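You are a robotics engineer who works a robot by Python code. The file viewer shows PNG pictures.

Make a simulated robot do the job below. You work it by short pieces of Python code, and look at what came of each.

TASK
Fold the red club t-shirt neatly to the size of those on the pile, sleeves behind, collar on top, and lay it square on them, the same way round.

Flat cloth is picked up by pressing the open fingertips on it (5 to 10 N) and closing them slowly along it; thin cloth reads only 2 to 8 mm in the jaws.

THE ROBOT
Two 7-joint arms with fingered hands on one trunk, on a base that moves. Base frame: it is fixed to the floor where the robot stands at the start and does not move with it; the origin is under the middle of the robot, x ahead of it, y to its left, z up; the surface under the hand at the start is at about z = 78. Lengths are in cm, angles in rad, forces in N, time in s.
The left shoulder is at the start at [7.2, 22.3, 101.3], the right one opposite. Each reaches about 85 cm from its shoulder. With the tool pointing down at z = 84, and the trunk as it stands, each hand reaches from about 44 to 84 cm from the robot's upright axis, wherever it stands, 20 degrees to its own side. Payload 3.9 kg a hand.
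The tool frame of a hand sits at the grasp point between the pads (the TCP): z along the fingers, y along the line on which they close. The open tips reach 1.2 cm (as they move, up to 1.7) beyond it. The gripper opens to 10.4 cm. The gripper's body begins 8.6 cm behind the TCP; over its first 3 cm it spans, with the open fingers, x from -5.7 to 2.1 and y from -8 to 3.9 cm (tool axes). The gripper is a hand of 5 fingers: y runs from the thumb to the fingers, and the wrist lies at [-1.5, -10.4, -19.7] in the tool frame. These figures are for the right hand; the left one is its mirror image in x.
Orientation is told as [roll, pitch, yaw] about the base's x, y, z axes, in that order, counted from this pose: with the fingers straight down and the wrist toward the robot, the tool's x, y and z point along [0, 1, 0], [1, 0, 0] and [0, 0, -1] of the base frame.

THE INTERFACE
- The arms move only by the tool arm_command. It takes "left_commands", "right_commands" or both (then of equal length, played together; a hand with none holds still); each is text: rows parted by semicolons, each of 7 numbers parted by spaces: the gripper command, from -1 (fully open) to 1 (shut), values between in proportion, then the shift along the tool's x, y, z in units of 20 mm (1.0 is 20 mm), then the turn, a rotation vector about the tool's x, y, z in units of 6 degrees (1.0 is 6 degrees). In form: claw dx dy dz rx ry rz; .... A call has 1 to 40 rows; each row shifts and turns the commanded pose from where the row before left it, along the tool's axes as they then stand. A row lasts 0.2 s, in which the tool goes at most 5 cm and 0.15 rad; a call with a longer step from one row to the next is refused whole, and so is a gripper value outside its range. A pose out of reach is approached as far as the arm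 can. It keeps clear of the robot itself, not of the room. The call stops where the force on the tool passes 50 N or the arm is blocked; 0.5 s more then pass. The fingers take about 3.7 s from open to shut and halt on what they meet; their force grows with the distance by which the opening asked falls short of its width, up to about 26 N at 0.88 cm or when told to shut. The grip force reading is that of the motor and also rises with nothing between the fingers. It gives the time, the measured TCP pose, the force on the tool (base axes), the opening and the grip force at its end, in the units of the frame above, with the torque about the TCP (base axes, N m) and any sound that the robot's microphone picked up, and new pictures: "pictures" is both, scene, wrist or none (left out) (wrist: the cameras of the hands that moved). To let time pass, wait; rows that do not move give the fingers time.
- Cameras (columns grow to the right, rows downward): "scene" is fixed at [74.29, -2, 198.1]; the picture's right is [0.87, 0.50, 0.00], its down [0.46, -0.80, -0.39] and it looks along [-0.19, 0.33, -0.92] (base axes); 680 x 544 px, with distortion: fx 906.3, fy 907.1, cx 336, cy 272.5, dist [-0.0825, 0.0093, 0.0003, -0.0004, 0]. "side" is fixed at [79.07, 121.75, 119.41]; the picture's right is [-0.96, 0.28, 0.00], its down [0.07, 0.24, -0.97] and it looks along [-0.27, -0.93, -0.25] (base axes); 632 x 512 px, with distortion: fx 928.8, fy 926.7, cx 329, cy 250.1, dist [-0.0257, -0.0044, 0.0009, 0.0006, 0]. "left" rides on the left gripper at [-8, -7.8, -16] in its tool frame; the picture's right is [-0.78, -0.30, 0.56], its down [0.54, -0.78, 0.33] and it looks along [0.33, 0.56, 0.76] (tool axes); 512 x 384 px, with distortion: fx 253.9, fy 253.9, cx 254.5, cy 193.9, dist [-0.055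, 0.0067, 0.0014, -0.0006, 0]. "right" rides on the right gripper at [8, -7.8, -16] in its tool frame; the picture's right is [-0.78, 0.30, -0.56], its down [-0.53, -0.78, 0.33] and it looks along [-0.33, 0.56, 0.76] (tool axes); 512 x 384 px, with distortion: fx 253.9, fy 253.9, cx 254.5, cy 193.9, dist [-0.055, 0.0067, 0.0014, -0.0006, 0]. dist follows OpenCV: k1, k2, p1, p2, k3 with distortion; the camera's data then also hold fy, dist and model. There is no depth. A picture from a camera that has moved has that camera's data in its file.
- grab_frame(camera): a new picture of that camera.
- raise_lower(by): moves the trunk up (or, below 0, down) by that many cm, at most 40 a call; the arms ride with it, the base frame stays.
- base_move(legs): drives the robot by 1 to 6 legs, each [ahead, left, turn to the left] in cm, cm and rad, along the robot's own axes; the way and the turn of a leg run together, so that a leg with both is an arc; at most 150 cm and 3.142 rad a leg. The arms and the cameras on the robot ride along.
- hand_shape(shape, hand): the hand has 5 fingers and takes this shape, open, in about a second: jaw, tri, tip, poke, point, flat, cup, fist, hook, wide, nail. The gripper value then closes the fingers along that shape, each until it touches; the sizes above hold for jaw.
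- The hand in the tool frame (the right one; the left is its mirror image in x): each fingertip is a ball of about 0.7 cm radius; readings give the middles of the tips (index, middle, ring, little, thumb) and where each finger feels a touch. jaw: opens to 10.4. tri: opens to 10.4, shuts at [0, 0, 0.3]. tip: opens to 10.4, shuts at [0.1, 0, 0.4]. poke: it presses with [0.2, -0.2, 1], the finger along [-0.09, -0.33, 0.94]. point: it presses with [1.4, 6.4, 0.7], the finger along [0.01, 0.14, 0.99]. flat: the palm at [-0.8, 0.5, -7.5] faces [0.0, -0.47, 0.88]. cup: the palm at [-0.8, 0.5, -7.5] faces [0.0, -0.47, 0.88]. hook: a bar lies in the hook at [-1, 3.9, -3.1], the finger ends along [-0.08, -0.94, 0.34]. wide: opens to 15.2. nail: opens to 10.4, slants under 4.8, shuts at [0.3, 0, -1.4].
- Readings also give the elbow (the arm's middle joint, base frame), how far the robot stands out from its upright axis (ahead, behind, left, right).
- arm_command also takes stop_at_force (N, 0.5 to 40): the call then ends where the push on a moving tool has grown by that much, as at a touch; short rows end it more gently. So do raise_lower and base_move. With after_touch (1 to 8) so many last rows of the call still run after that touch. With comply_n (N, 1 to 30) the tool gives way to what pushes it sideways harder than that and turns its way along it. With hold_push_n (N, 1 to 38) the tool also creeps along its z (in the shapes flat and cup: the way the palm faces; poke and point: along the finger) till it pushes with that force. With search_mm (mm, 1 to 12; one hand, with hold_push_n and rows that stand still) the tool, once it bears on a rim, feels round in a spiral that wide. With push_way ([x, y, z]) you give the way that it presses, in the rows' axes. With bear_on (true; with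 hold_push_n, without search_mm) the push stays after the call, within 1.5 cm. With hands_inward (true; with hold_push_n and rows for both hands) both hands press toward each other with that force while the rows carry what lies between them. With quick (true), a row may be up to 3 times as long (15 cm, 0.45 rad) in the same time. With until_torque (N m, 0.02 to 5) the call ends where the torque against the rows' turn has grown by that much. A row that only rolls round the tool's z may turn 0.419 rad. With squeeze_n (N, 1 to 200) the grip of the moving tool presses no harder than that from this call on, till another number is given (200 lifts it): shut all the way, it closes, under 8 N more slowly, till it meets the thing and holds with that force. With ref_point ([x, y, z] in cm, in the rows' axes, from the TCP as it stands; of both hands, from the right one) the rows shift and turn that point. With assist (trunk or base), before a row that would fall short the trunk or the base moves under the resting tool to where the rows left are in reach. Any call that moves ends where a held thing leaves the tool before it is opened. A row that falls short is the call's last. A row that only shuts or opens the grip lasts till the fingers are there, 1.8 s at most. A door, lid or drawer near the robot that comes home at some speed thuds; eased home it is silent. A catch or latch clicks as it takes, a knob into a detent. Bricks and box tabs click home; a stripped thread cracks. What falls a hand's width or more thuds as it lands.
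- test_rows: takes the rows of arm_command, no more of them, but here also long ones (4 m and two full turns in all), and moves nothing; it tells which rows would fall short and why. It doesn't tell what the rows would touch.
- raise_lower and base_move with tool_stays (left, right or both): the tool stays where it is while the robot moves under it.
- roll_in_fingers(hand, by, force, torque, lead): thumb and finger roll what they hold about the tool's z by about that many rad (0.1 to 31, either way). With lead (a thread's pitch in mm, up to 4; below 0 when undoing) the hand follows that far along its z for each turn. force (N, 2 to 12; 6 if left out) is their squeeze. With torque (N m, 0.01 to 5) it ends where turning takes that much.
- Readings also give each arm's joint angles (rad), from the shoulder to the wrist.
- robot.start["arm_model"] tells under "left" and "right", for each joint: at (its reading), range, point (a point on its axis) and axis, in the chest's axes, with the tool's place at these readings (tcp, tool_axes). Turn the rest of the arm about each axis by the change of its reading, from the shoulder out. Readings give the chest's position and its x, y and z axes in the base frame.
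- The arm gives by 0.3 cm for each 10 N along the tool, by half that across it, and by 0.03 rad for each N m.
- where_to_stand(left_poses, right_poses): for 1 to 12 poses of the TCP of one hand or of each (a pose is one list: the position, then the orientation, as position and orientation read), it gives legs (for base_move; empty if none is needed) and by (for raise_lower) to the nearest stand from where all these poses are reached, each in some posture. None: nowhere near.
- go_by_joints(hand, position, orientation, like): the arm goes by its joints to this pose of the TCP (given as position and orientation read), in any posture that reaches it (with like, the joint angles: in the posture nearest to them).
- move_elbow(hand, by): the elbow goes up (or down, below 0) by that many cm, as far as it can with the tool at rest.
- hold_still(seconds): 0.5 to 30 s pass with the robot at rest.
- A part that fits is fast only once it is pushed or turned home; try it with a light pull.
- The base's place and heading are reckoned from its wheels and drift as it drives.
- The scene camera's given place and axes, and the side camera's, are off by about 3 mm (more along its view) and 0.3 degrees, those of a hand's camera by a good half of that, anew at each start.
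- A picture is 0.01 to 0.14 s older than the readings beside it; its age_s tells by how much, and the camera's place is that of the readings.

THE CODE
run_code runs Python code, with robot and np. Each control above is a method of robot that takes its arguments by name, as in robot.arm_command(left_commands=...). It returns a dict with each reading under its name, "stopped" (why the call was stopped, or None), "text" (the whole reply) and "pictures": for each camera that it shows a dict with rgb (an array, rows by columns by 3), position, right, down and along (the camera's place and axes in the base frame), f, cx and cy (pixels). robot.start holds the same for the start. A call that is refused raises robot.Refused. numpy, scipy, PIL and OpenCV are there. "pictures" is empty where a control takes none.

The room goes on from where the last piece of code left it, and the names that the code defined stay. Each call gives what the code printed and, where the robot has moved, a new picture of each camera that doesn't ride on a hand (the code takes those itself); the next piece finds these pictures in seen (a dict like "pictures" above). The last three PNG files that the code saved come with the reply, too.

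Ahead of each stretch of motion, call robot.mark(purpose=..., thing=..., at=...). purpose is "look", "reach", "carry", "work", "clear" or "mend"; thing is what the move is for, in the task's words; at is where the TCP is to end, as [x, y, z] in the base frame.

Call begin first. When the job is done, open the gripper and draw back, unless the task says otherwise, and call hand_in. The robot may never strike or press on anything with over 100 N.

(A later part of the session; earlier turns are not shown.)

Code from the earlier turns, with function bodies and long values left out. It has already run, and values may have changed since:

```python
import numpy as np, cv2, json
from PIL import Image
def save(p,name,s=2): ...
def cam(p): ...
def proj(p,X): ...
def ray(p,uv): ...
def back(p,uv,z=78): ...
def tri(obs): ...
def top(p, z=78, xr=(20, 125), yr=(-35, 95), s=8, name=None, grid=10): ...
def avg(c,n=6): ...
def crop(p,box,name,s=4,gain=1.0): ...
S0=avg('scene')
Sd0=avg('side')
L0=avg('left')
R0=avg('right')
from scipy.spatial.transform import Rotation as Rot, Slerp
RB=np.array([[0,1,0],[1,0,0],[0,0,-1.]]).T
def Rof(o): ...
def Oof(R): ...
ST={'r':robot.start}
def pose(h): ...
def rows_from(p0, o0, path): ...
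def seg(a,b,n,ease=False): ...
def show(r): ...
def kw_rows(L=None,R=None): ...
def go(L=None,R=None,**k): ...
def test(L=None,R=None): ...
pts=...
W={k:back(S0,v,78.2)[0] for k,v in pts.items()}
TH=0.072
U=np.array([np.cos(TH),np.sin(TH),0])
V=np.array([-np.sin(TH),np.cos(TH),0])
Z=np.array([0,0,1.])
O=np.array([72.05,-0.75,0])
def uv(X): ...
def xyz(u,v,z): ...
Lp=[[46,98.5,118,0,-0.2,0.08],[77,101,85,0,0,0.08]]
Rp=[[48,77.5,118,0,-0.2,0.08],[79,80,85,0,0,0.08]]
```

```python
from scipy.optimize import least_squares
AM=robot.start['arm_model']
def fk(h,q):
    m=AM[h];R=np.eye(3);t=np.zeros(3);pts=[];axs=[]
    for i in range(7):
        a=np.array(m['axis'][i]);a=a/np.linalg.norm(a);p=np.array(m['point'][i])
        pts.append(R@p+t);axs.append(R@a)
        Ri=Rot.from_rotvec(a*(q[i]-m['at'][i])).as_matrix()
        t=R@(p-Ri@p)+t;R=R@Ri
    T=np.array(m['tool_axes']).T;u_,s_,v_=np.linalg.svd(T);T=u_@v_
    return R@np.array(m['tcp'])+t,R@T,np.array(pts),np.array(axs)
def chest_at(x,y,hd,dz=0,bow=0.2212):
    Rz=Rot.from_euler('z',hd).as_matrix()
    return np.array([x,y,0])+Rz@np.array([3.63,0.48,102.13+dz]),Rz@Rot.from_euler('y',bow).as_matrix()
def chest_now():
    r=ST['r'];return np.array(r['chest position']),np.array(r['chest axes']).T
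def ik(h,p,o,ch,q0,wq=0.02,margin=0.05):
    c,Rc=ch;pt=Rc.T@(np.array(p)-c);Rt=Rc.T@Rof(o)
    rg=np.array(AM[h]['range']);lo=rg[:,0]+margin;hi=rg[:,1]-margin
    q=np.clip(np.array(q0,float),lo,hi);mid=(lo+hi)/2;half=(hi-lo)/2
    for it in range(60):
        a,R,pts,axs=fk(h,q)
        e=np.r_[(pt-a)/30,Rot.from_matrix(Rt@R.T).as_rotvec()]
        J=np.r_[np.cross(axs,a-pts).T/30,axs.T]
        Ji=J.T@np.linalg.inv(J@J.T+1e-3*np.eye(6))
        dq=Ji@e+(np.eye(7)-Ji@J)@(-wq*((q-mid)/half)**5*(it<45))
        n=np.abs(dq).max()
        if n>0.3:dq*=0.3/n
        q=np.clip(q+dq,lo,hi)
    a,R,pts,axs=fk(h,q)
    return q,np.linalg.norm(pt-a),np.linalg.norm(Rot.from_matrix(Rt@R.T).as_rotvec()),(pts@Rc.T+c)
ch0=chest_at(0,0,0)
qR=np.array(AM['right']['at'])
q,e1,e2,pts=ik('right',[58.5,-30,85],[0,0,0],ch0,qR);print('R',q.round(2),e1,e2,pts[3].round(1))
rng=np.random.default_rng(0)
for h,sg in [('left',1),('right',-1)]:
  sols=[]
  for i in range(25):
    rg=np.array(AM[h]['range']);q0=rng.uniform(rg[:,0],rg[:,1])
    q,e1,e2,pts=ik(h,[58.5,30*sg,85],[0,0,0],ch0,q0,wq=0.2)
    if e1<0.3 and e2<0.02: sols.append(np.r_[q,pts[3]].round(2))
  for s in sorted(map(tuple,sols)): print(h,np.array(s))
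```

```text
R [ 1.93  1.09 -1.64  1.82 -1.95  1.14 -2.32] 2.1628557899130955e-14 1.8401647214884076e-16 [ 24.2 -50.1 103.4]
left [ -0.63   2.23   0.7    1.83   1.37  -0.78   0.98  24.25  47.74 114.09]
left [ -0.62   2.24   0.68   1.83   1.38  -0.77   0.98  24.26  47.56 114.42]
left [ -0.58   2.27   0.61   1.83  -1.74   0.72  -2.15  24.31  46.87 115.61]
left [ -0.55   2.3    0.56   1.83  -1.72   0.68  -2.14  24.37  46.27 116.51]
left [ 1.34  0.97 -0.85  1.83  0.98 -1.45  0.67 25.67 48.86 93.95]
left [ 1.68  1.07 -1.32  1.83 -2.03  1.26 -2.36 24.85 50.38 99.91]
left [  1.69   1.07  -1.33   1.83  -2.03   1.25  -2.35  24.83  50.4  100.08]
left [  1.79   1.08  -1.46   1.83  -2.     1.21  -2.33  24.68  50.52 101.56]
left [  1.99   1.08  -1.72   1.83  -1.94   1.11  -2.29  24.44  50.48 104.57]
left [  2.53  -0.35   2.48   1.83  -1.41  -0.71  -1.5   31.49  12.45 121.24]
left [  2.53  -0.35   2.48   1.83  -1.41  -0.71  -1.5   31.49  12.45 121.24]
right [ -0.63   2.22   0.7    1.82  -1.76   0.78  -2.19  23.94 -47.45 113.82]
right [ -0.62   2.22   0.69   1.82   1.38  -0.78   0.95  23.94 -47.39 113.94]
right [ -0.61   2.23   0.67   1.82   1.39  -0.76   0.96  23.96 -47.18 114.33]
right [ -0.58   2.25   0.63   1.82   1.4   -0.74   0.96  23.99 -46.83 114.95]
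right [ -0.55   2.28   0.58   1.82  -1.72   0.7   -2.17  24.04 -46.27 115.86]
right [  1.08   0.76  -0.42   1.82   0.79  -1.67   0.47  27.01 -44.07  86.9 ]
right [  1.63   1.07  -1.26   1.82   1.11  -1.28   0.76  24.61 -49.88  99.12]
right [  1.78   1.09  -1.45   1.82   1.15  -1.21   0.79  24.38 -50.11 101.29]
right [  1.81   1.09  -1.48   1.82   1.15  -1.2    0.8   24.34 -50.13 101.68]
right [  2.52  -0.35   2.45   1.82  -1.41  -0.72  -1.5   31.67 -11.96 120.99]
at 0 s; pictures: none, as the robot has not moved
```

```python
top(S0,z=0,xr=(-70,70),yr=(-20,160),s=6,name='a.png')
top(L0,z=0,xr=(-70,70),yr=(-40,160),s=5,name='b.png')
top(S0,z=28,xr=(-50,70),yr=(-20,140),s=6,name='c.png')
def margin(h,q):
    rg=np.array(AM[h]['range']);return np.min(np.minimum(q-rg[:,0],rg[:,1]-q))
qA=np.array([1.9,1.08,-1.6,1.83,-1.95,1.14,-2.3]);qB=np.array([1.9,1.08,-1.6,1.83,1.18,-1.15,0.83])
for uc in [-16,-8]:
 for (ru,rv,hd) in [(-68,55,-0.6),(-68,65,-0.8),(-62,70,-0.9),(-62,55,-0.8),(-62,80,-1.0)]:
  for dz in [0,12]:
    X=xyz(ru,rv,0);ch=chest_at(X[0],X[1],TH+hd,dz);out=[]
    for h,du,q0 in [('left',10.5,qB),('right',-10.5,qA),('right',-10.5,qB)]:
        q=q0;ms=[]
        for z in (79,100,118):
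            q,e1,e2,pts=ik(h,xyz(uc+du,33.5,z),[0,0,TH-np.pi/2],ch,q,wq=0.1);ms.append((round(e1+30*e2,1),round(margin(h,q),2)))
        out.append(' '.join('%.1f/%.2f'%m for m in ms))
    print(uc,(ru,rv,hd),dz,' | '.join(out))
```

```text
-16 (-68, 55, -0.6) 0 0.0/0.96 0.0/0.57 0.2/0.09 | 0.0/0.22 0.0/0.17 2.0/0.05 | 0.0/0.24 0.0/0.15 2.3/0.05
-16 (-68, 55, -0.6) 12 0.0/1.06 0.0/0.77 0.0/0.46 | 0.0/0.21 0.0/0.24 0.0/0.09 | 0.0/0.16 0.0/0.25 0.0/0.07
-16 (-68, 65, -0.8) 0 0.0/1.00 0.0/0.59 1.2/0.05 | 0.0/0.22 0.0/0.23 5.3/0.05 | 0.0/0.25 0.0/0.20 5.4/0.05
-16 (-68, 65, -0.8) 12 0.0/1.10 0.0/0.79 0.0/0.48 | 0.0/0.20 0.0/0.23 0.0/0.16 | 0.0/0.22 0.0/0.25 0.0/0.13
-16 (-62, 70, -0.9) 0 0.0/1.04 0.0/0.63 0.0/0.32 | 0.0/0.33 0.0/0.28 0.0/0.06 | 0.0/0.30 0.0/0.25 0.2/0.05
-16 (-62, 70, -0.9) 12 0.0/1.12 0.0/0.83 0.0/0.52 | 0.0/0.31 0.0/0.35 0.0/0.22 | 0.0/0.24 0.0/0.31 0.0/0.18
-16 (-62, 55, -0.8) 0 0.0/0.72 0.0/0.59 0.0/0.27 | 0.0/0.10 0.0/0.19 2.3/0.05 | 0.0/0.11 0.0/0.18 2.4/0.05
-16 (-62, 55, -0.8) 12 0.0/0.83 0.0/0.74 0.0/0.47 | 0.0/0.09 0.0/0.14 0.0/0.12 | 0.0/0.13 0.0/0.14 0.0/0.10
-16 (-62, 80, -1.0) 0 0.0/1.03 0.0/0.64 3.3/0.35 | 0.0/0.36 0.0/0.33 6.0/0.05 | 0.0/0.36 0.0/0.28 5.9/0.05
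-16 (-62, 80, -1.0) 12 0.0/1.01 0.0/0.83 0.0/0.53 | 0.0/0.33 0.0/0.36 0.0/0.28 | 0.0/0.37 0.0/0.33 0.0/0.24
-8 (-68, 55, -0.6) 0 0.0/0.82 0.0/0.48 6.6/0.05 | 0.0/0.09 0.0/0.05 13.0/0.05 | 0.0/0.11 0.0/0.06 13.1/0.05
-8 (-68, 55, -0.6) 12 0.0/0.65 0.0/0.67 0.8/0.17 | 0.0/0.07 0.0/0.09 4.1/0.05 | 0.0/0.10 0.0/0.10 4.0/0.05
-8 (-68, 65, -0.8) 0 0.0/0.76 0.0/0.40 7.3/0.05 | 2.9/0.05 8.6/0.05 23.9/0.05 | 1.9/0.05 8.5/0.05 24.0/0.05
-8 (-68, 65, -0.8) 12 0.0/0.57 0.0/0.70 1.9/0.35 | 6.9/0.05 3.1/0.05 15.9/0.05 | 6.0/0.05 2.4/0.05 15.8/0.05
-8 (-62, 70, -0.9) 0 0.0/0.98 0.0/0.58 4.1/0.33 | 0.0/0.14 0.0/0.10 9.1/0.05 | 0.0/0.16 0.0/0.11 8.9/0.05
-8 (-62, 70, -0.9) 12 0.0/0.95 0.0/0.78 0.0/0.47 | 0.0/0.11 0.0/0.14 0.2/0.05 | 0.0/0.14 0.0/0.16 0.0/0.05
-8 (-62, 55, -0.8) 0 0.0/1.00 0.0/0.55 0.0/0.21 | 4.6/0.05 4.5/0.05 16.7/0.05 | 4.0/0.05 4.3/0.05 16.5/0.05
-8 (-62, 55, -0.8) 12 0.0/1.16 0.0/0.77 0.0/0.43 | 5.8/0.05 4.0/0.05 6.8/0.05 | 4.1/0.05 3.7/0.05 6.7/0.05
-8 (-62, 80, -1.0) 0 0.0/0.71 0.0/0.28 8.3/0.35 | 0.0/0.09 5.6/0.05 18.6/0.05 | 0.0/0.10 5.5/0.05 18.9/0.05
-8 (-62, 80, -1.0) 12 0.0/0.49 0.0/0.68 2.4/0.35 | 2.2/0.05 0.0/0.08 15.5/0.05 | 0.9/0.05 0.0/0.09 14.7/0.05
at 0 s; pictures: a.png, b.png, c.png
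```

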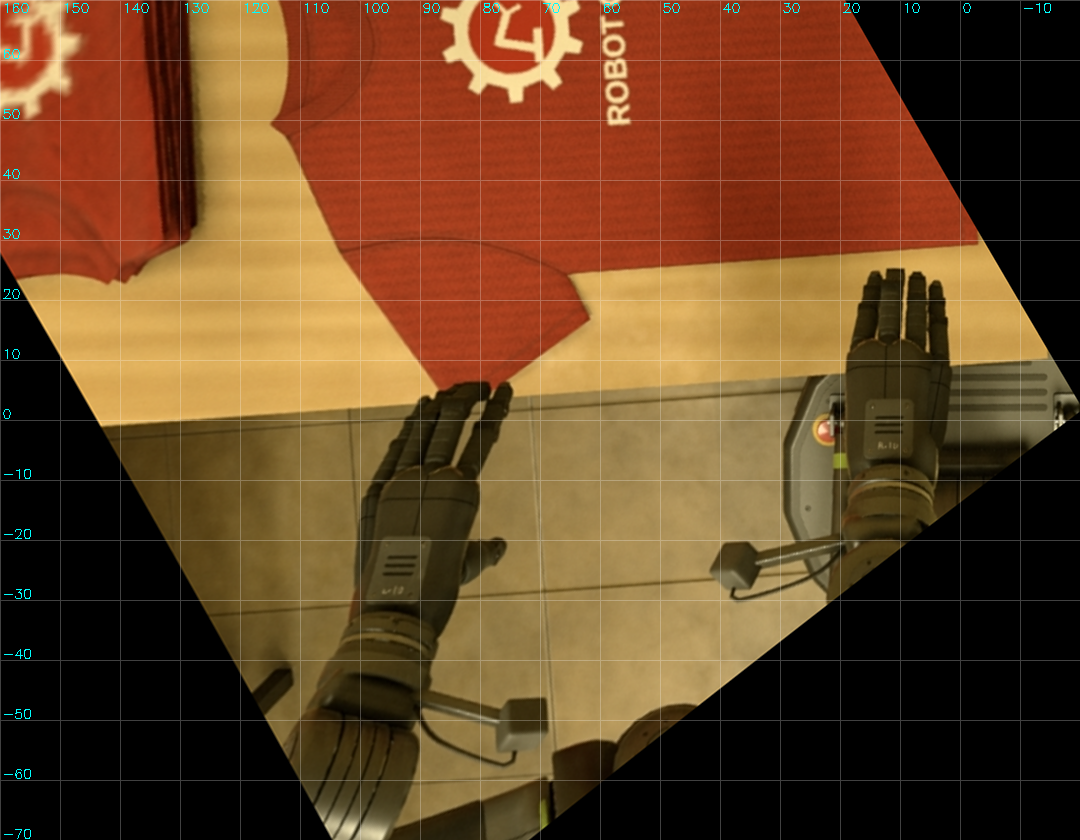

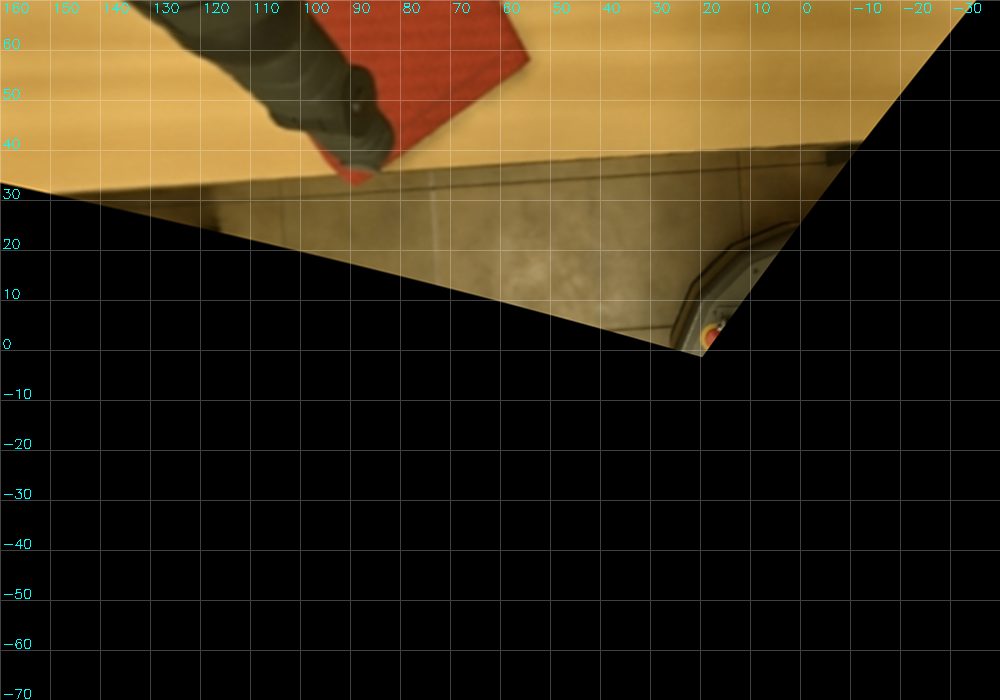

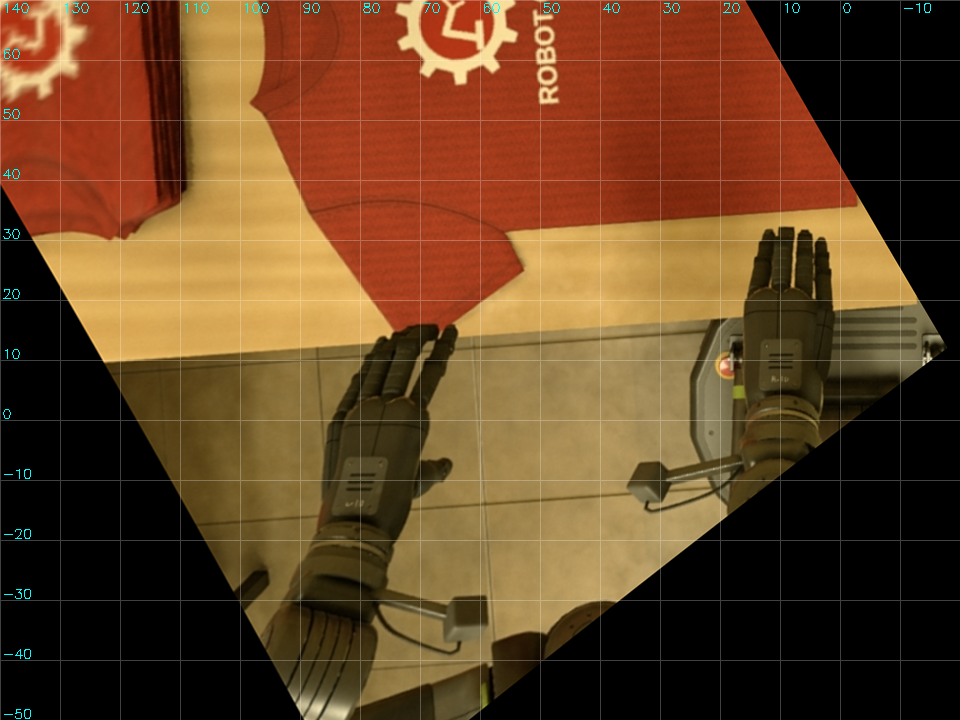

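```python
robot.mark(purpose='reach',thing='red club t-shirt',at=[float(x) for x in xyz(-13.5,63.5,79)])
r=robot.base_move(legs=[[-1.0,28.0,0.07]]);show(r);print(r['robot x, y, heading'],r['chest position'],r['stands out'])
L1=avg('left',4);R1=avg('right',4)
top(L1,z=78.2,name='a.png',yr=(-20,110));top(R1,z=78.2,name='b.png',yr=(-20,110));save(L1,'c.png')
```

```text
t 2.8 stopped: None
left [32.17, 64.25, 107.76] [-0.002, 0.002, 0.065] F [-0.1, -0.2, -0.4] w 10.36 gf 0.0
right [41.04, 35.67, 102.22] [-0.002, 0.002, 0.066] F [0.0, 0.0, 0.0] w 10.37 gf 0.1
[-1.81, 27.77, 0.067] [1.52, 28.07, 102.13] [51.0, 44.0, 60.0, 32.0]
at 3 s; pictures: scene, side, a.png, b.png, c.png
```

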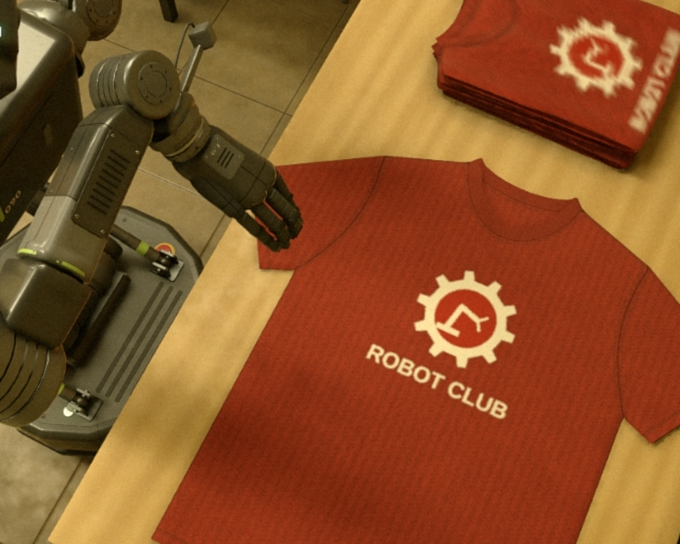

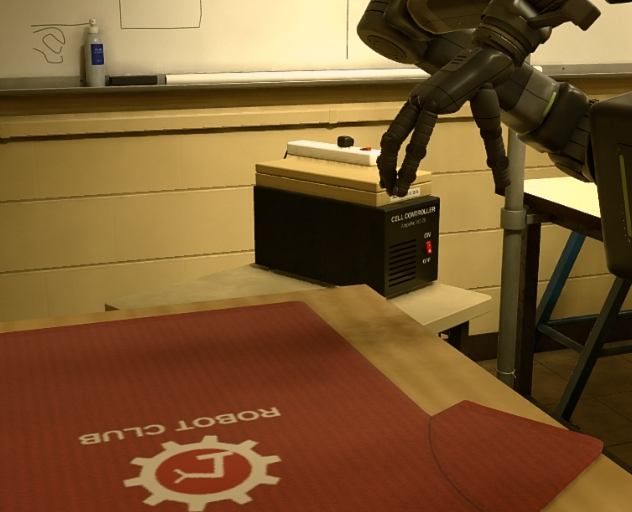

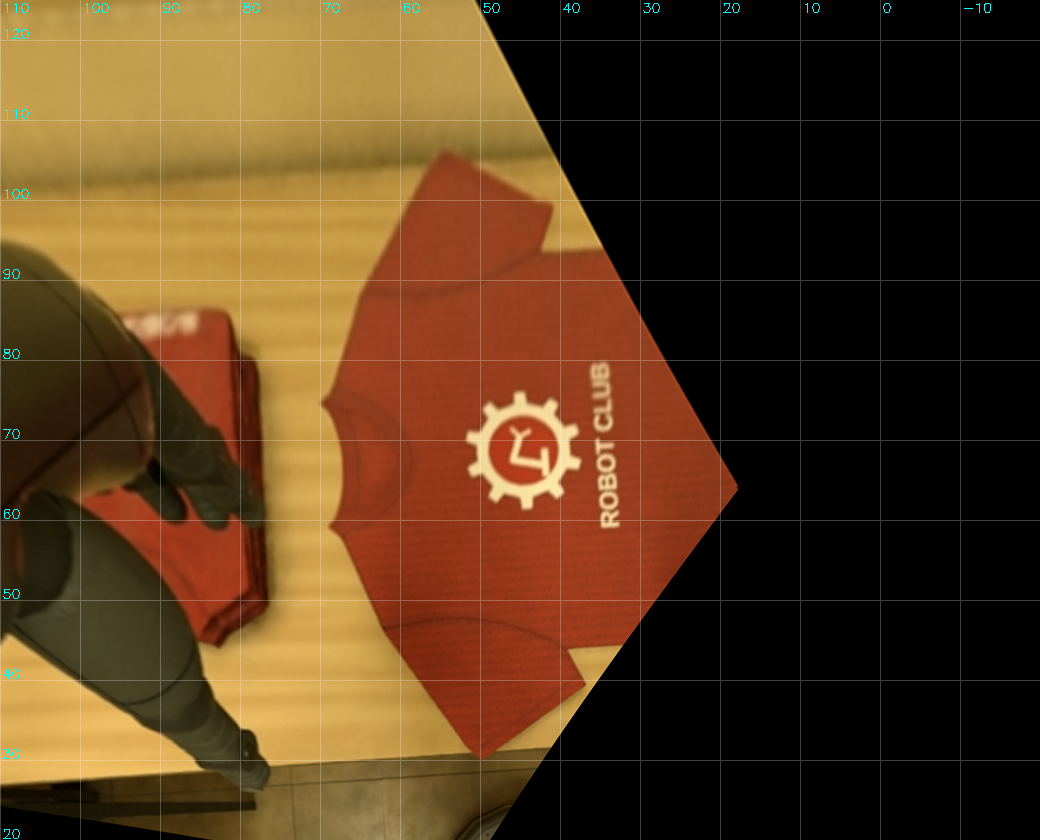

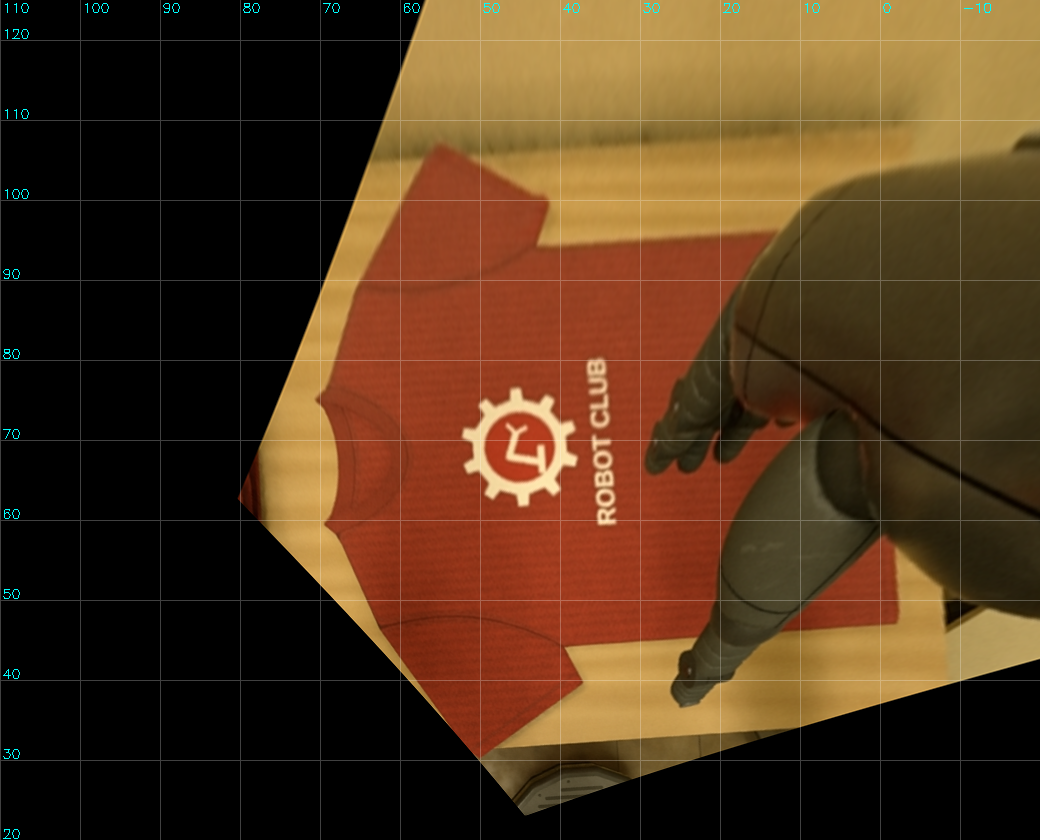

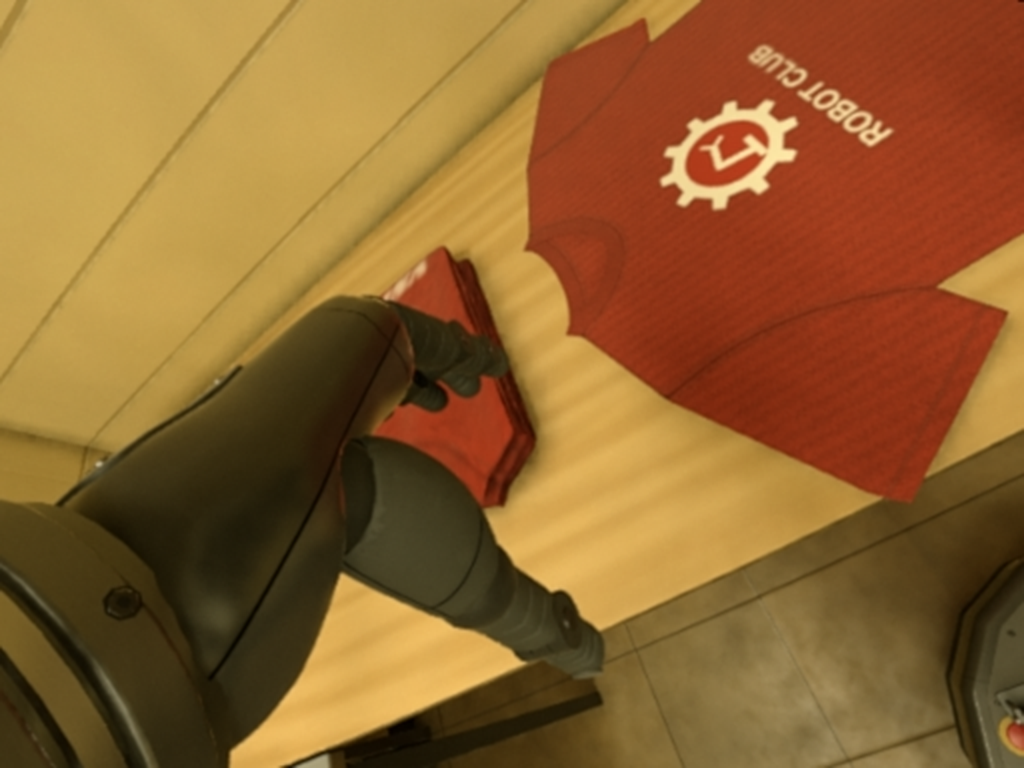

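```python
print(tri([(S0,(637.3,151)),(L1,(222.3,123.3))]))
print(tri([(S0,(436,38.3)),(L1,(240.5,251.5))]))
print(tri([(S0,(443,73.5)),(L1,(258,213.5))]))
crop(L1,(170,110,290,270),'a.png',7,1.3)
gO=1-2*6.5/10.4
UF=-13.4;VL=63.5;VR=3.0
robot.mark(purpose='reach',thing='red club t-shirt',at=[float(x) for x in xyz(UF,VL,79)])
r=robot.go_by_joints(hand='left',position=[float(x) for x in xyz(UF-1,VL-1,92)],orientation=[0,0,TH],like=[1.9,1.08,-1.6,1.83,1.18,-1.15,0.83]);show(r);print(r['left_joint angles'],r['left_elbow'])
L2=avg('left',4);save(L2,'b.png')
```

```text
(array([79.44132951, 78.84874184, 82.61719082]), [np.float64(0.04181252373106551), np.float64(0.04181252373107423)])
(array([43.97513865, 83.06684776, 81.36324236]), [np.float64(0.1655797310420022), np.float64(0.16557973104197649)])
(array([48.50614352, 75.72757849, 83.78713406]), [np.float64(0.06399870777088991), np.float64(0.06399870777087661)])
t 6.9 stopped: None
left [53.15, 60.54, 91.95] [-0.002, 0.003, 0.07] F [-0.4, -0.2, -0.1] w 10.37 gf 0.0
right [41.04, 35.72, 102.21] [-0.002, 0.002, 0.066] F [0.3, 0.2, -0.1] w 10.37 gf 0.0
[1.962, 1.066, -1.456, 1.838, 1.267, -1.346, 0.796] [19.2, 79.2, 104.6]
at 7 s; pictures: scene, side, a.png, b.png
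```

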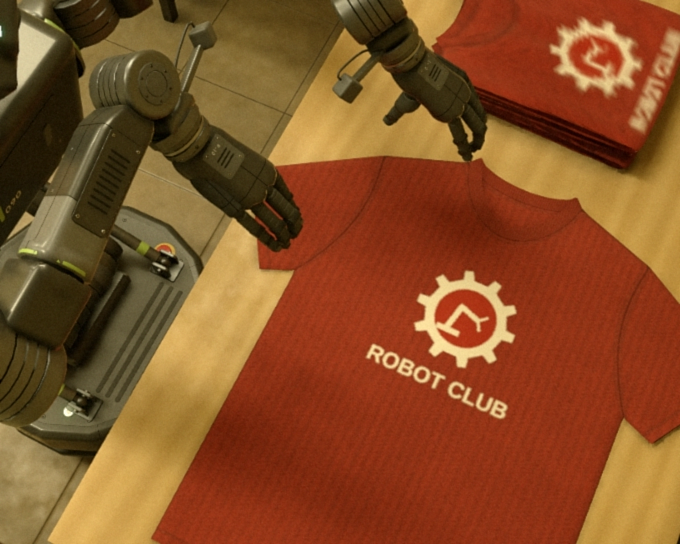

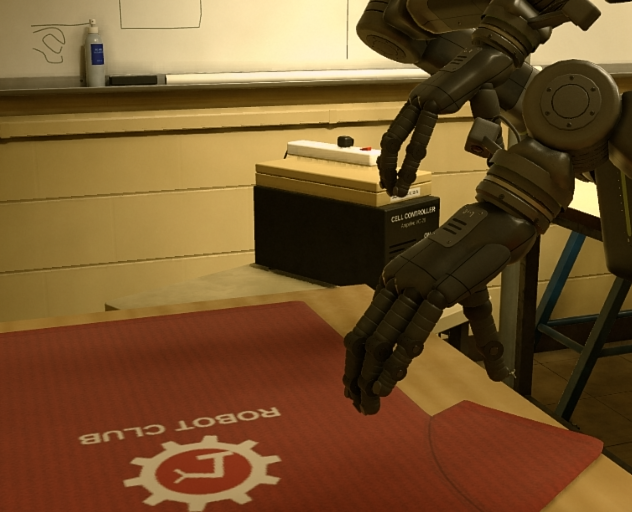

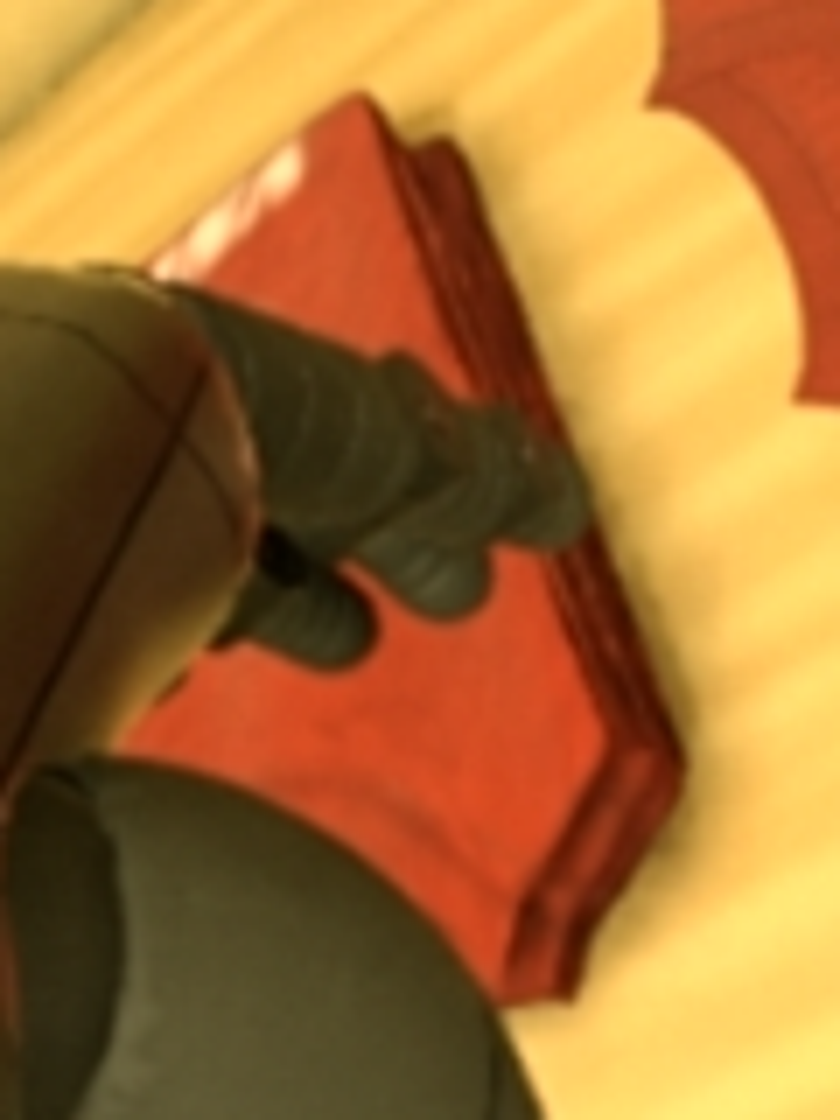

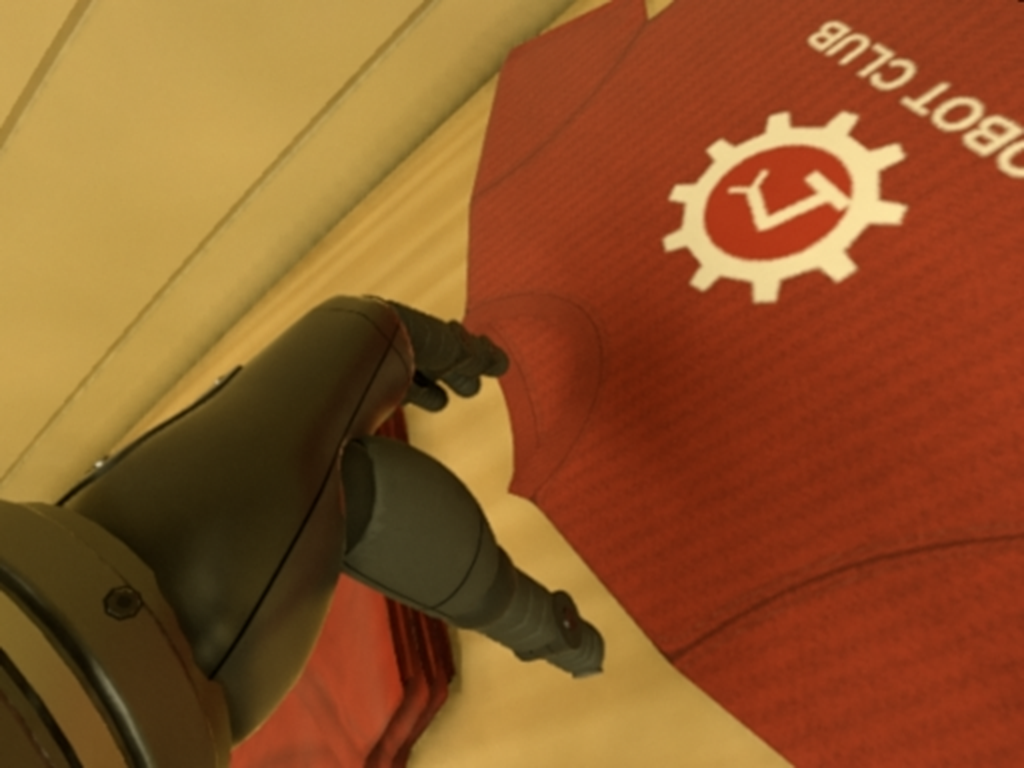

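```python
def bez(pts,n,ease=True):
    pts=[np.array(p,float) for p in pts];out=[]
    for i in range(1,n+1):
        t=i/n
        if ease:t=0.5-0.5*np.cos(np.pi*t)
        q=pts
        while len(q)>1:q=[a*(1-t)+b*t for a,b in zip(q[:-1],q[1:])]
        out.append(q[0])
    return out
n=18
pl,ol=pose('left');pr,orr=pose('right')
tl=xyz(UF,VL,81.0);tr=xyz(UF,VR,81.0)
Lp=[(p,[0,0,TH],gO) for p in bez([pl,tl+Z*5,tl],n)]
Rp=[(p,[0,0,TH],gO) for p in bez([pr,tr+Z*12,tr],n)]
test(Lp,Rp)
robot.mark(purpose='reach',thing='red club t-shirt',at=[float(x) for x in xyz(UF,VR,79.5)])
r=go(Lp,Rp,pictures='wrist');print(r['left_fingertips'],r['right_fingertips'],r['chest position'])
save(r['pictures']['left'],'a.png');save(r['pictures']['right'],'b.png')
```

```text
every row is in reach
left fingertips at the last pose, as now bent (base frame): [[60.0, 61.5, 80.8], [60.0, 63.2, 80.7], [60.0, 64.9, 81.1], [59.6, 66.4, 83.0], [48.3, 61.2, 80.8]]
right fingertips at the last pose, as now bent (base frame): [[64.1, 2.2, 80.8], [64.3, 0.5, 80.7], [64.5, -1.2, 81.1], [64.4, -2.7, 83.0], [52.5, 0.7, 80.9]]
t 11.5 stopped: None
left [54.19, 61.65, 81.08] [0.002, -0.004, 0.077] F [-0.1, -0.2, 0.0] w 6.49 gf 0.1
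right [58.35, 1.17, 81.09] [0.0, 0.002, 0.075] F [-0.2, -0.1, 0.0] w 6.55 gf 0.0
[[-0.62, 3.92, 0.42], [1.09, 3.95, 0.42], [2.65, 4.08, 0.01], [4.2, 4.01, -1.18], [0.06, -3.94, 0.25]] [[0.6, 4.05, 0.38], [-1.17, 3.99, 0.38], [-2.66, 4.0, -0.09], [-4.35, 4.15, -1.22], [0.03, -4.02, 0.34]] [1.67, 27.92, 102.09]
at 11 s; pictures: scene, side, a.png, b.png
```

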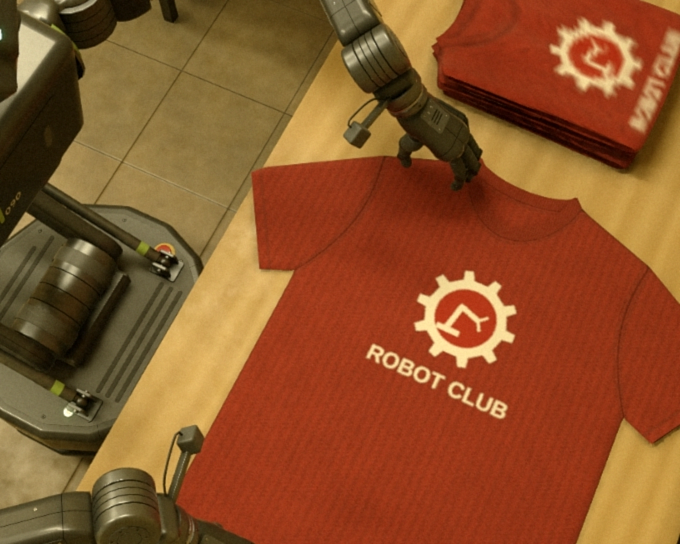

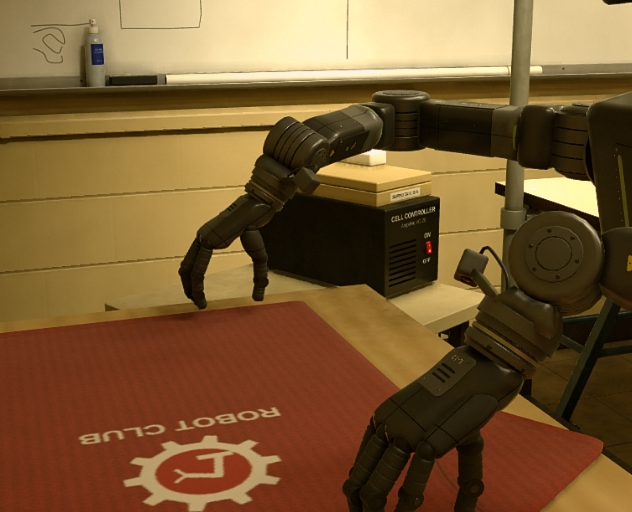

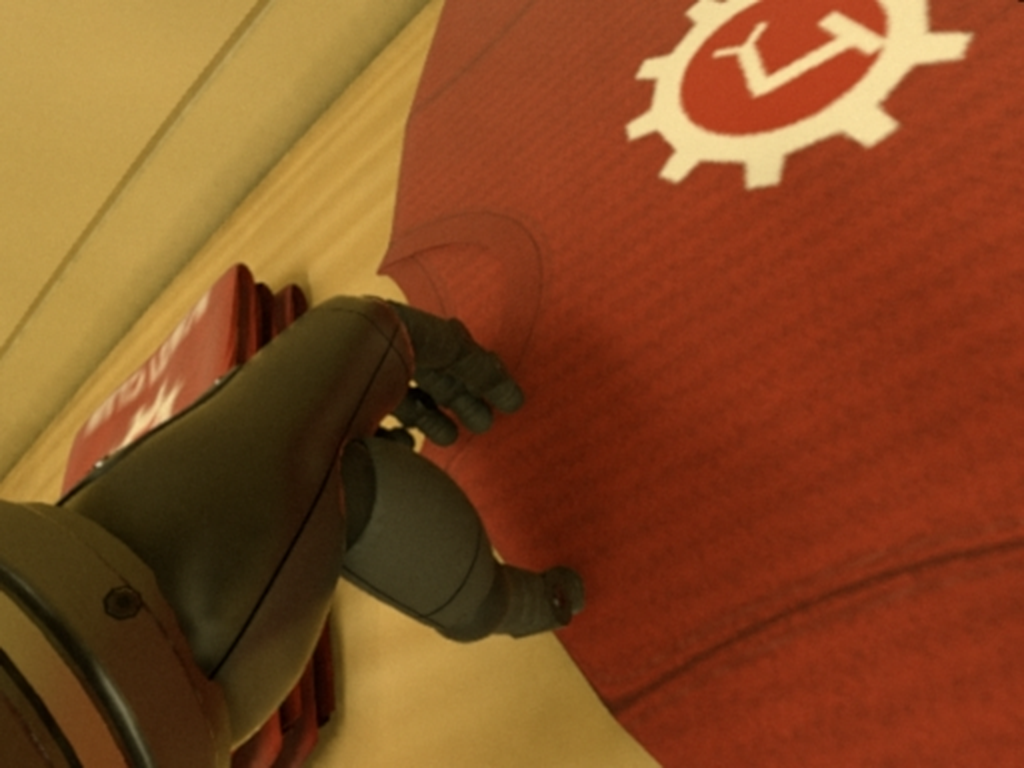

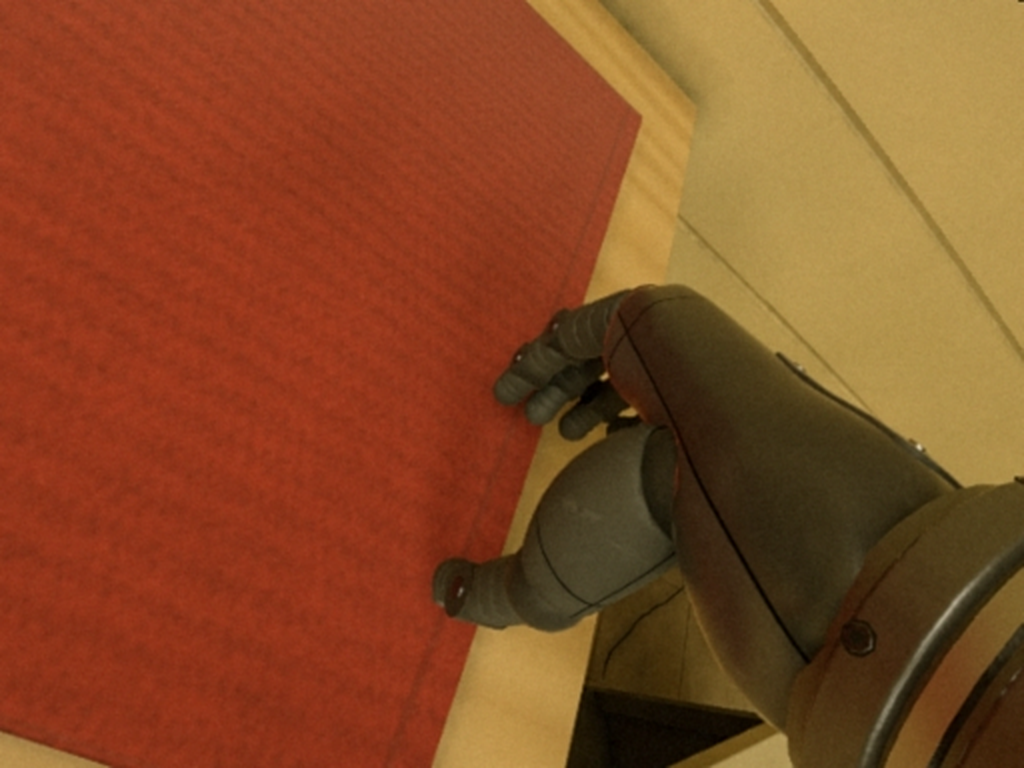

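```python
def still(gs,dz=None):
    return '; '.join('%.3f 0 0 %.3f 0 0 0'%(g,(dz[i] if dz and i<len(dz) else 0)) for i,g in enumerate(gs))
robot.mark(purpose='reach',thing='red club t-shirt',at=[float(x) for x in xyz(UF,VR,79.3)])
rows=still([gO]*7,[0.3,0.2,0.1])
r=robot.arm_command(left_commands=rows,right_commands=rows,hold_push_n=7);show(r);print(r['text'])
```

```text
t 13.4 stopped: None
left [54.25, 61.69, 79.26] [0.002, -0.009, 0.078] F [-1.0, -0.2, 7.9] w 6.4 gf 0.2
right [58.47, 1.18, 79.3] [0.0, -0.005, 0.075] F [-0.9, 0.0, 7.7] w 6.38 gf 0.0
clock: 13.4
left_position: [54.25, 61.69, 79.26]
left_orientation: [0.002, -0.009, 0.078]
left_ft_force: [-1.0, -0.2, 7.9]
left_mean force: [-0.44, 0.22, 8.11]
left_wrist_torque: [0.0, -0.05, -0.01]
left_width: 6.4
left_gripper_force: 0.2
left_shape: jaw
left_fingertips: [[-0.55, 3.98, 0.37], [1.09, 3.95, 0.42], [2.65, 4.08, 0.01], [4.2, 4.01, -1.18], [0.04, -4.1, 0.3]]
left_joint angles: [1.726, 1.096, -1.56, 1.838, 1.035, -1.079, 0.89]
left_elbow: [18.7, 79.7, 100.2]
right_position: [58.47, 1.18, 79.3]
right_orientation: [0.0, -0.005, 0.075]
right_ft_force: [-0.9, 0.0, 7.7]
right_mean force: [-0.72, -0.26, 7.58]
right_wrist_torque: [-0.09, -0.09, -0.02]
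right_width: 6.38
right_gripper_force: 0.0
right_shape: jaw
right_fingertips: [[0.59, 3.98, 0.31], [-1.12, 3.81, 0.48], [-2.66, 4.0, -0.09], [-4.35, 4.15, -1.22], [-0.02, -4.19, 0.22]]
right_joint angles: [1.796, 1.094, -1.648, 1.819, -2.068, 1.033, -2.276]
right_elbow: [25.4, -21.1, 101.2]
left joints allow a turn about the tool's z of: [3.142, -2.618]
right joints allow a turn about the tool's z of: [5.585, -0.349]
trunk travel left (down, up): [-14.2, 24.9]
robot x, y, heading: [-1.81, 27.77, 0.067]
stands out: [66.0, 44.0, 57.0, 57.0]
chest position: [1.47, 27.9, 102.1]
chest axes: [[0.9737, 0.0635, -0.219], [-0.0651, 0.9979, 0.0], [0.2186, 0.0143, 0.9757]]
at 13 s; pictures: scene, side
```

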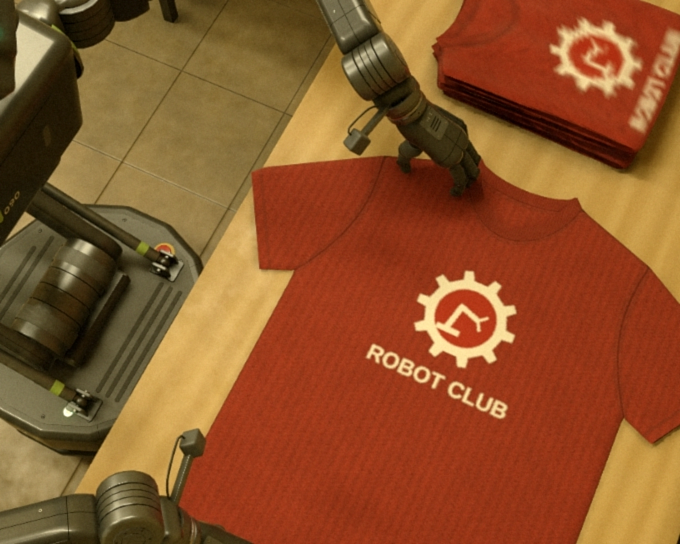

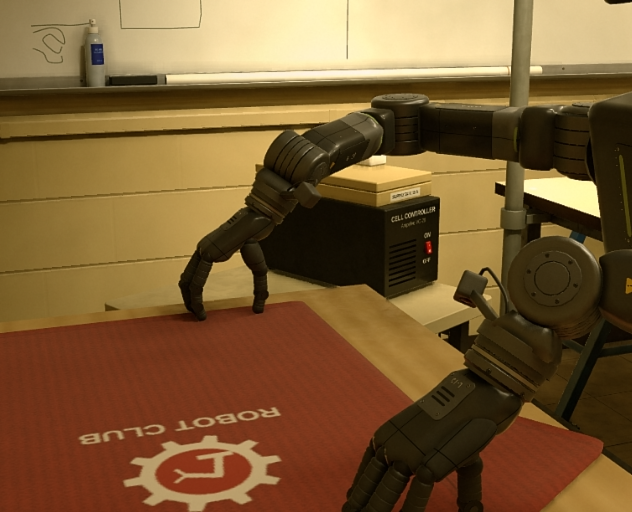

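```python
robot.mark(purpose='reach',thing='red club t-shirt',at=[float(x) for x in xyz(UF,VR,79.3)])
rows=still(list(np.linspace(gO,1,14)[1:])+[1,1])
r=robot.arm_command(left_commands=rows,right_commands=rows,hold_push_n=7,pictures='wrist');show(r)
print(r['left_fingertips'],r['right_fingertips']);print([ (k,r[k]) for k in r if 'touch' in k])
save(r['pictures']['left'],'a.png');save(r['pictures']['right'],'b.png')
```

```text
t 20.4 stopped: None
left [54.29, 61.55, 79.25] [-0.002, -0.012, 0.077] F [-0.1, -1.9, 8.2] w 0.62 gf 25.7
right [58.48, 1.13, 79.27] [0.002, -0.009, 0.073] F [-0.8, -1.1, 8.8] w 0.77 gf 25.8
[[-0.5, 1.12, 0.38], [1.17, 0.98, 0.3], [2.87, 0.67, 0.14], [4.17, 0.81, -1.23], [-0.18, -0.58, 0.12]] [[0.8, 1.09, 0.36], [-1.04, 1.07, 0.23], [-2.64, 0.83, 0.02], [-4.18, 0.87, -1.19], [0.23, -0.41, 0.13]]
[]
at 20 s; pictures: scene, side, a.png, b.png
```

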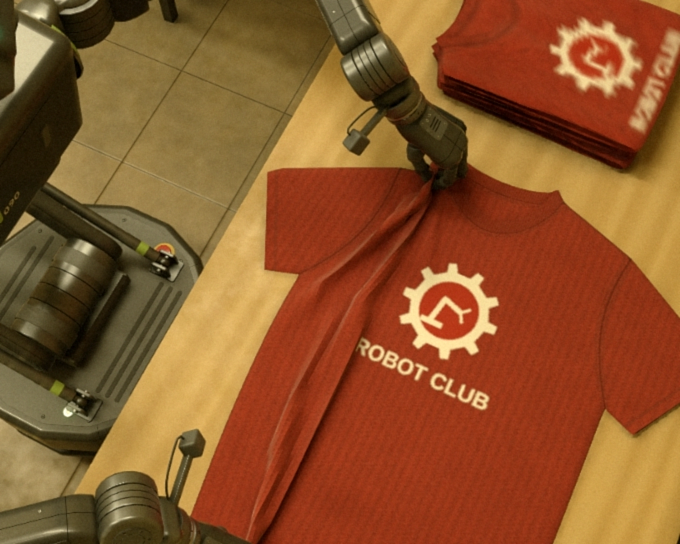

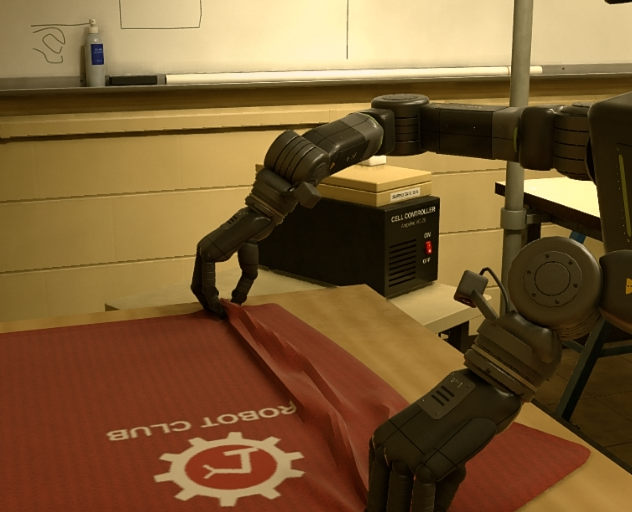

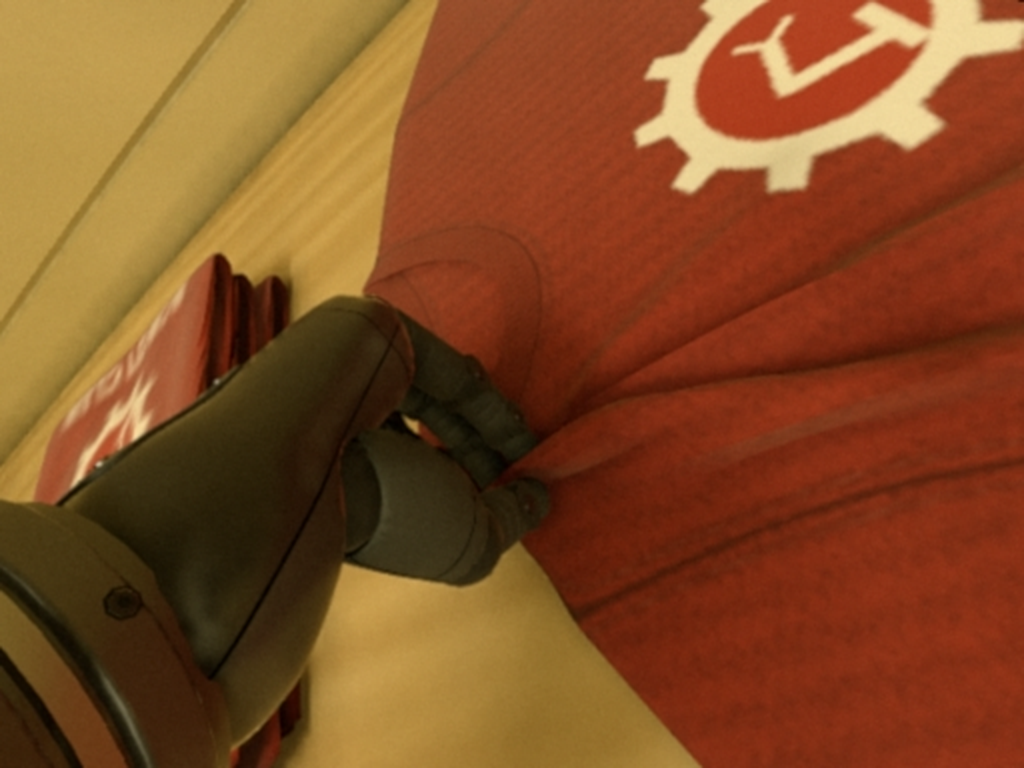

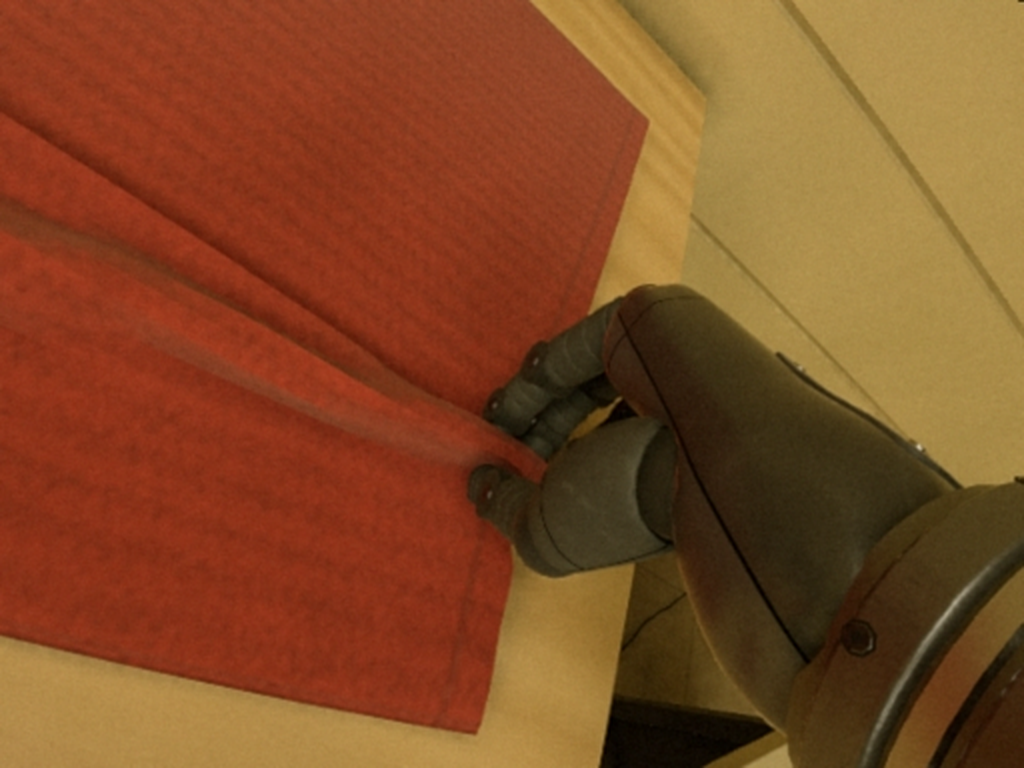

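```python
S1=avg('scene',3);top(S1,z=78.2,name='c.png',xr=(25,110),yr=(-10,90),s=10)
def both(path,g=1,dl=0,dr=0):
    # path of (u,z,pitch)
    return ([(xyz(u,VL+dl,z),[0,p,TH],g) for u,z,p in path],[(xyz(u,VR-dr,z),[0,p,TH],g) for u,z,p in path])
path=bez([(UF,79.3,0),(UF,90,0),(UF,106,-0.2)],16)
Lp,Rp=both(path)
robot.mark(purpose='work',thing='red club t-shirt',at=[float(x) for x in xyz(UF,VR,106)])
r=go(Lp,Rp,pictures='wrist')
save(r['pictures']['left'],'a.png');save(r['pictures']['right'],'b.png')
```

```text
t 24.4 stopped: None
left [54.3, 61.67, 105.51] [0.0, -0.19, 0.068] F [-0.3, -0.8, -0.7] w 0.46 gf 26.3
right [58.56, 1.42, 105.47] [-0.003, -0.19, 0.07] F [0.1, 0.7, -0.8] w 0.7 gf 26.4
at 24 s; pictures: scene, side, c.png, a.png, b.png
```

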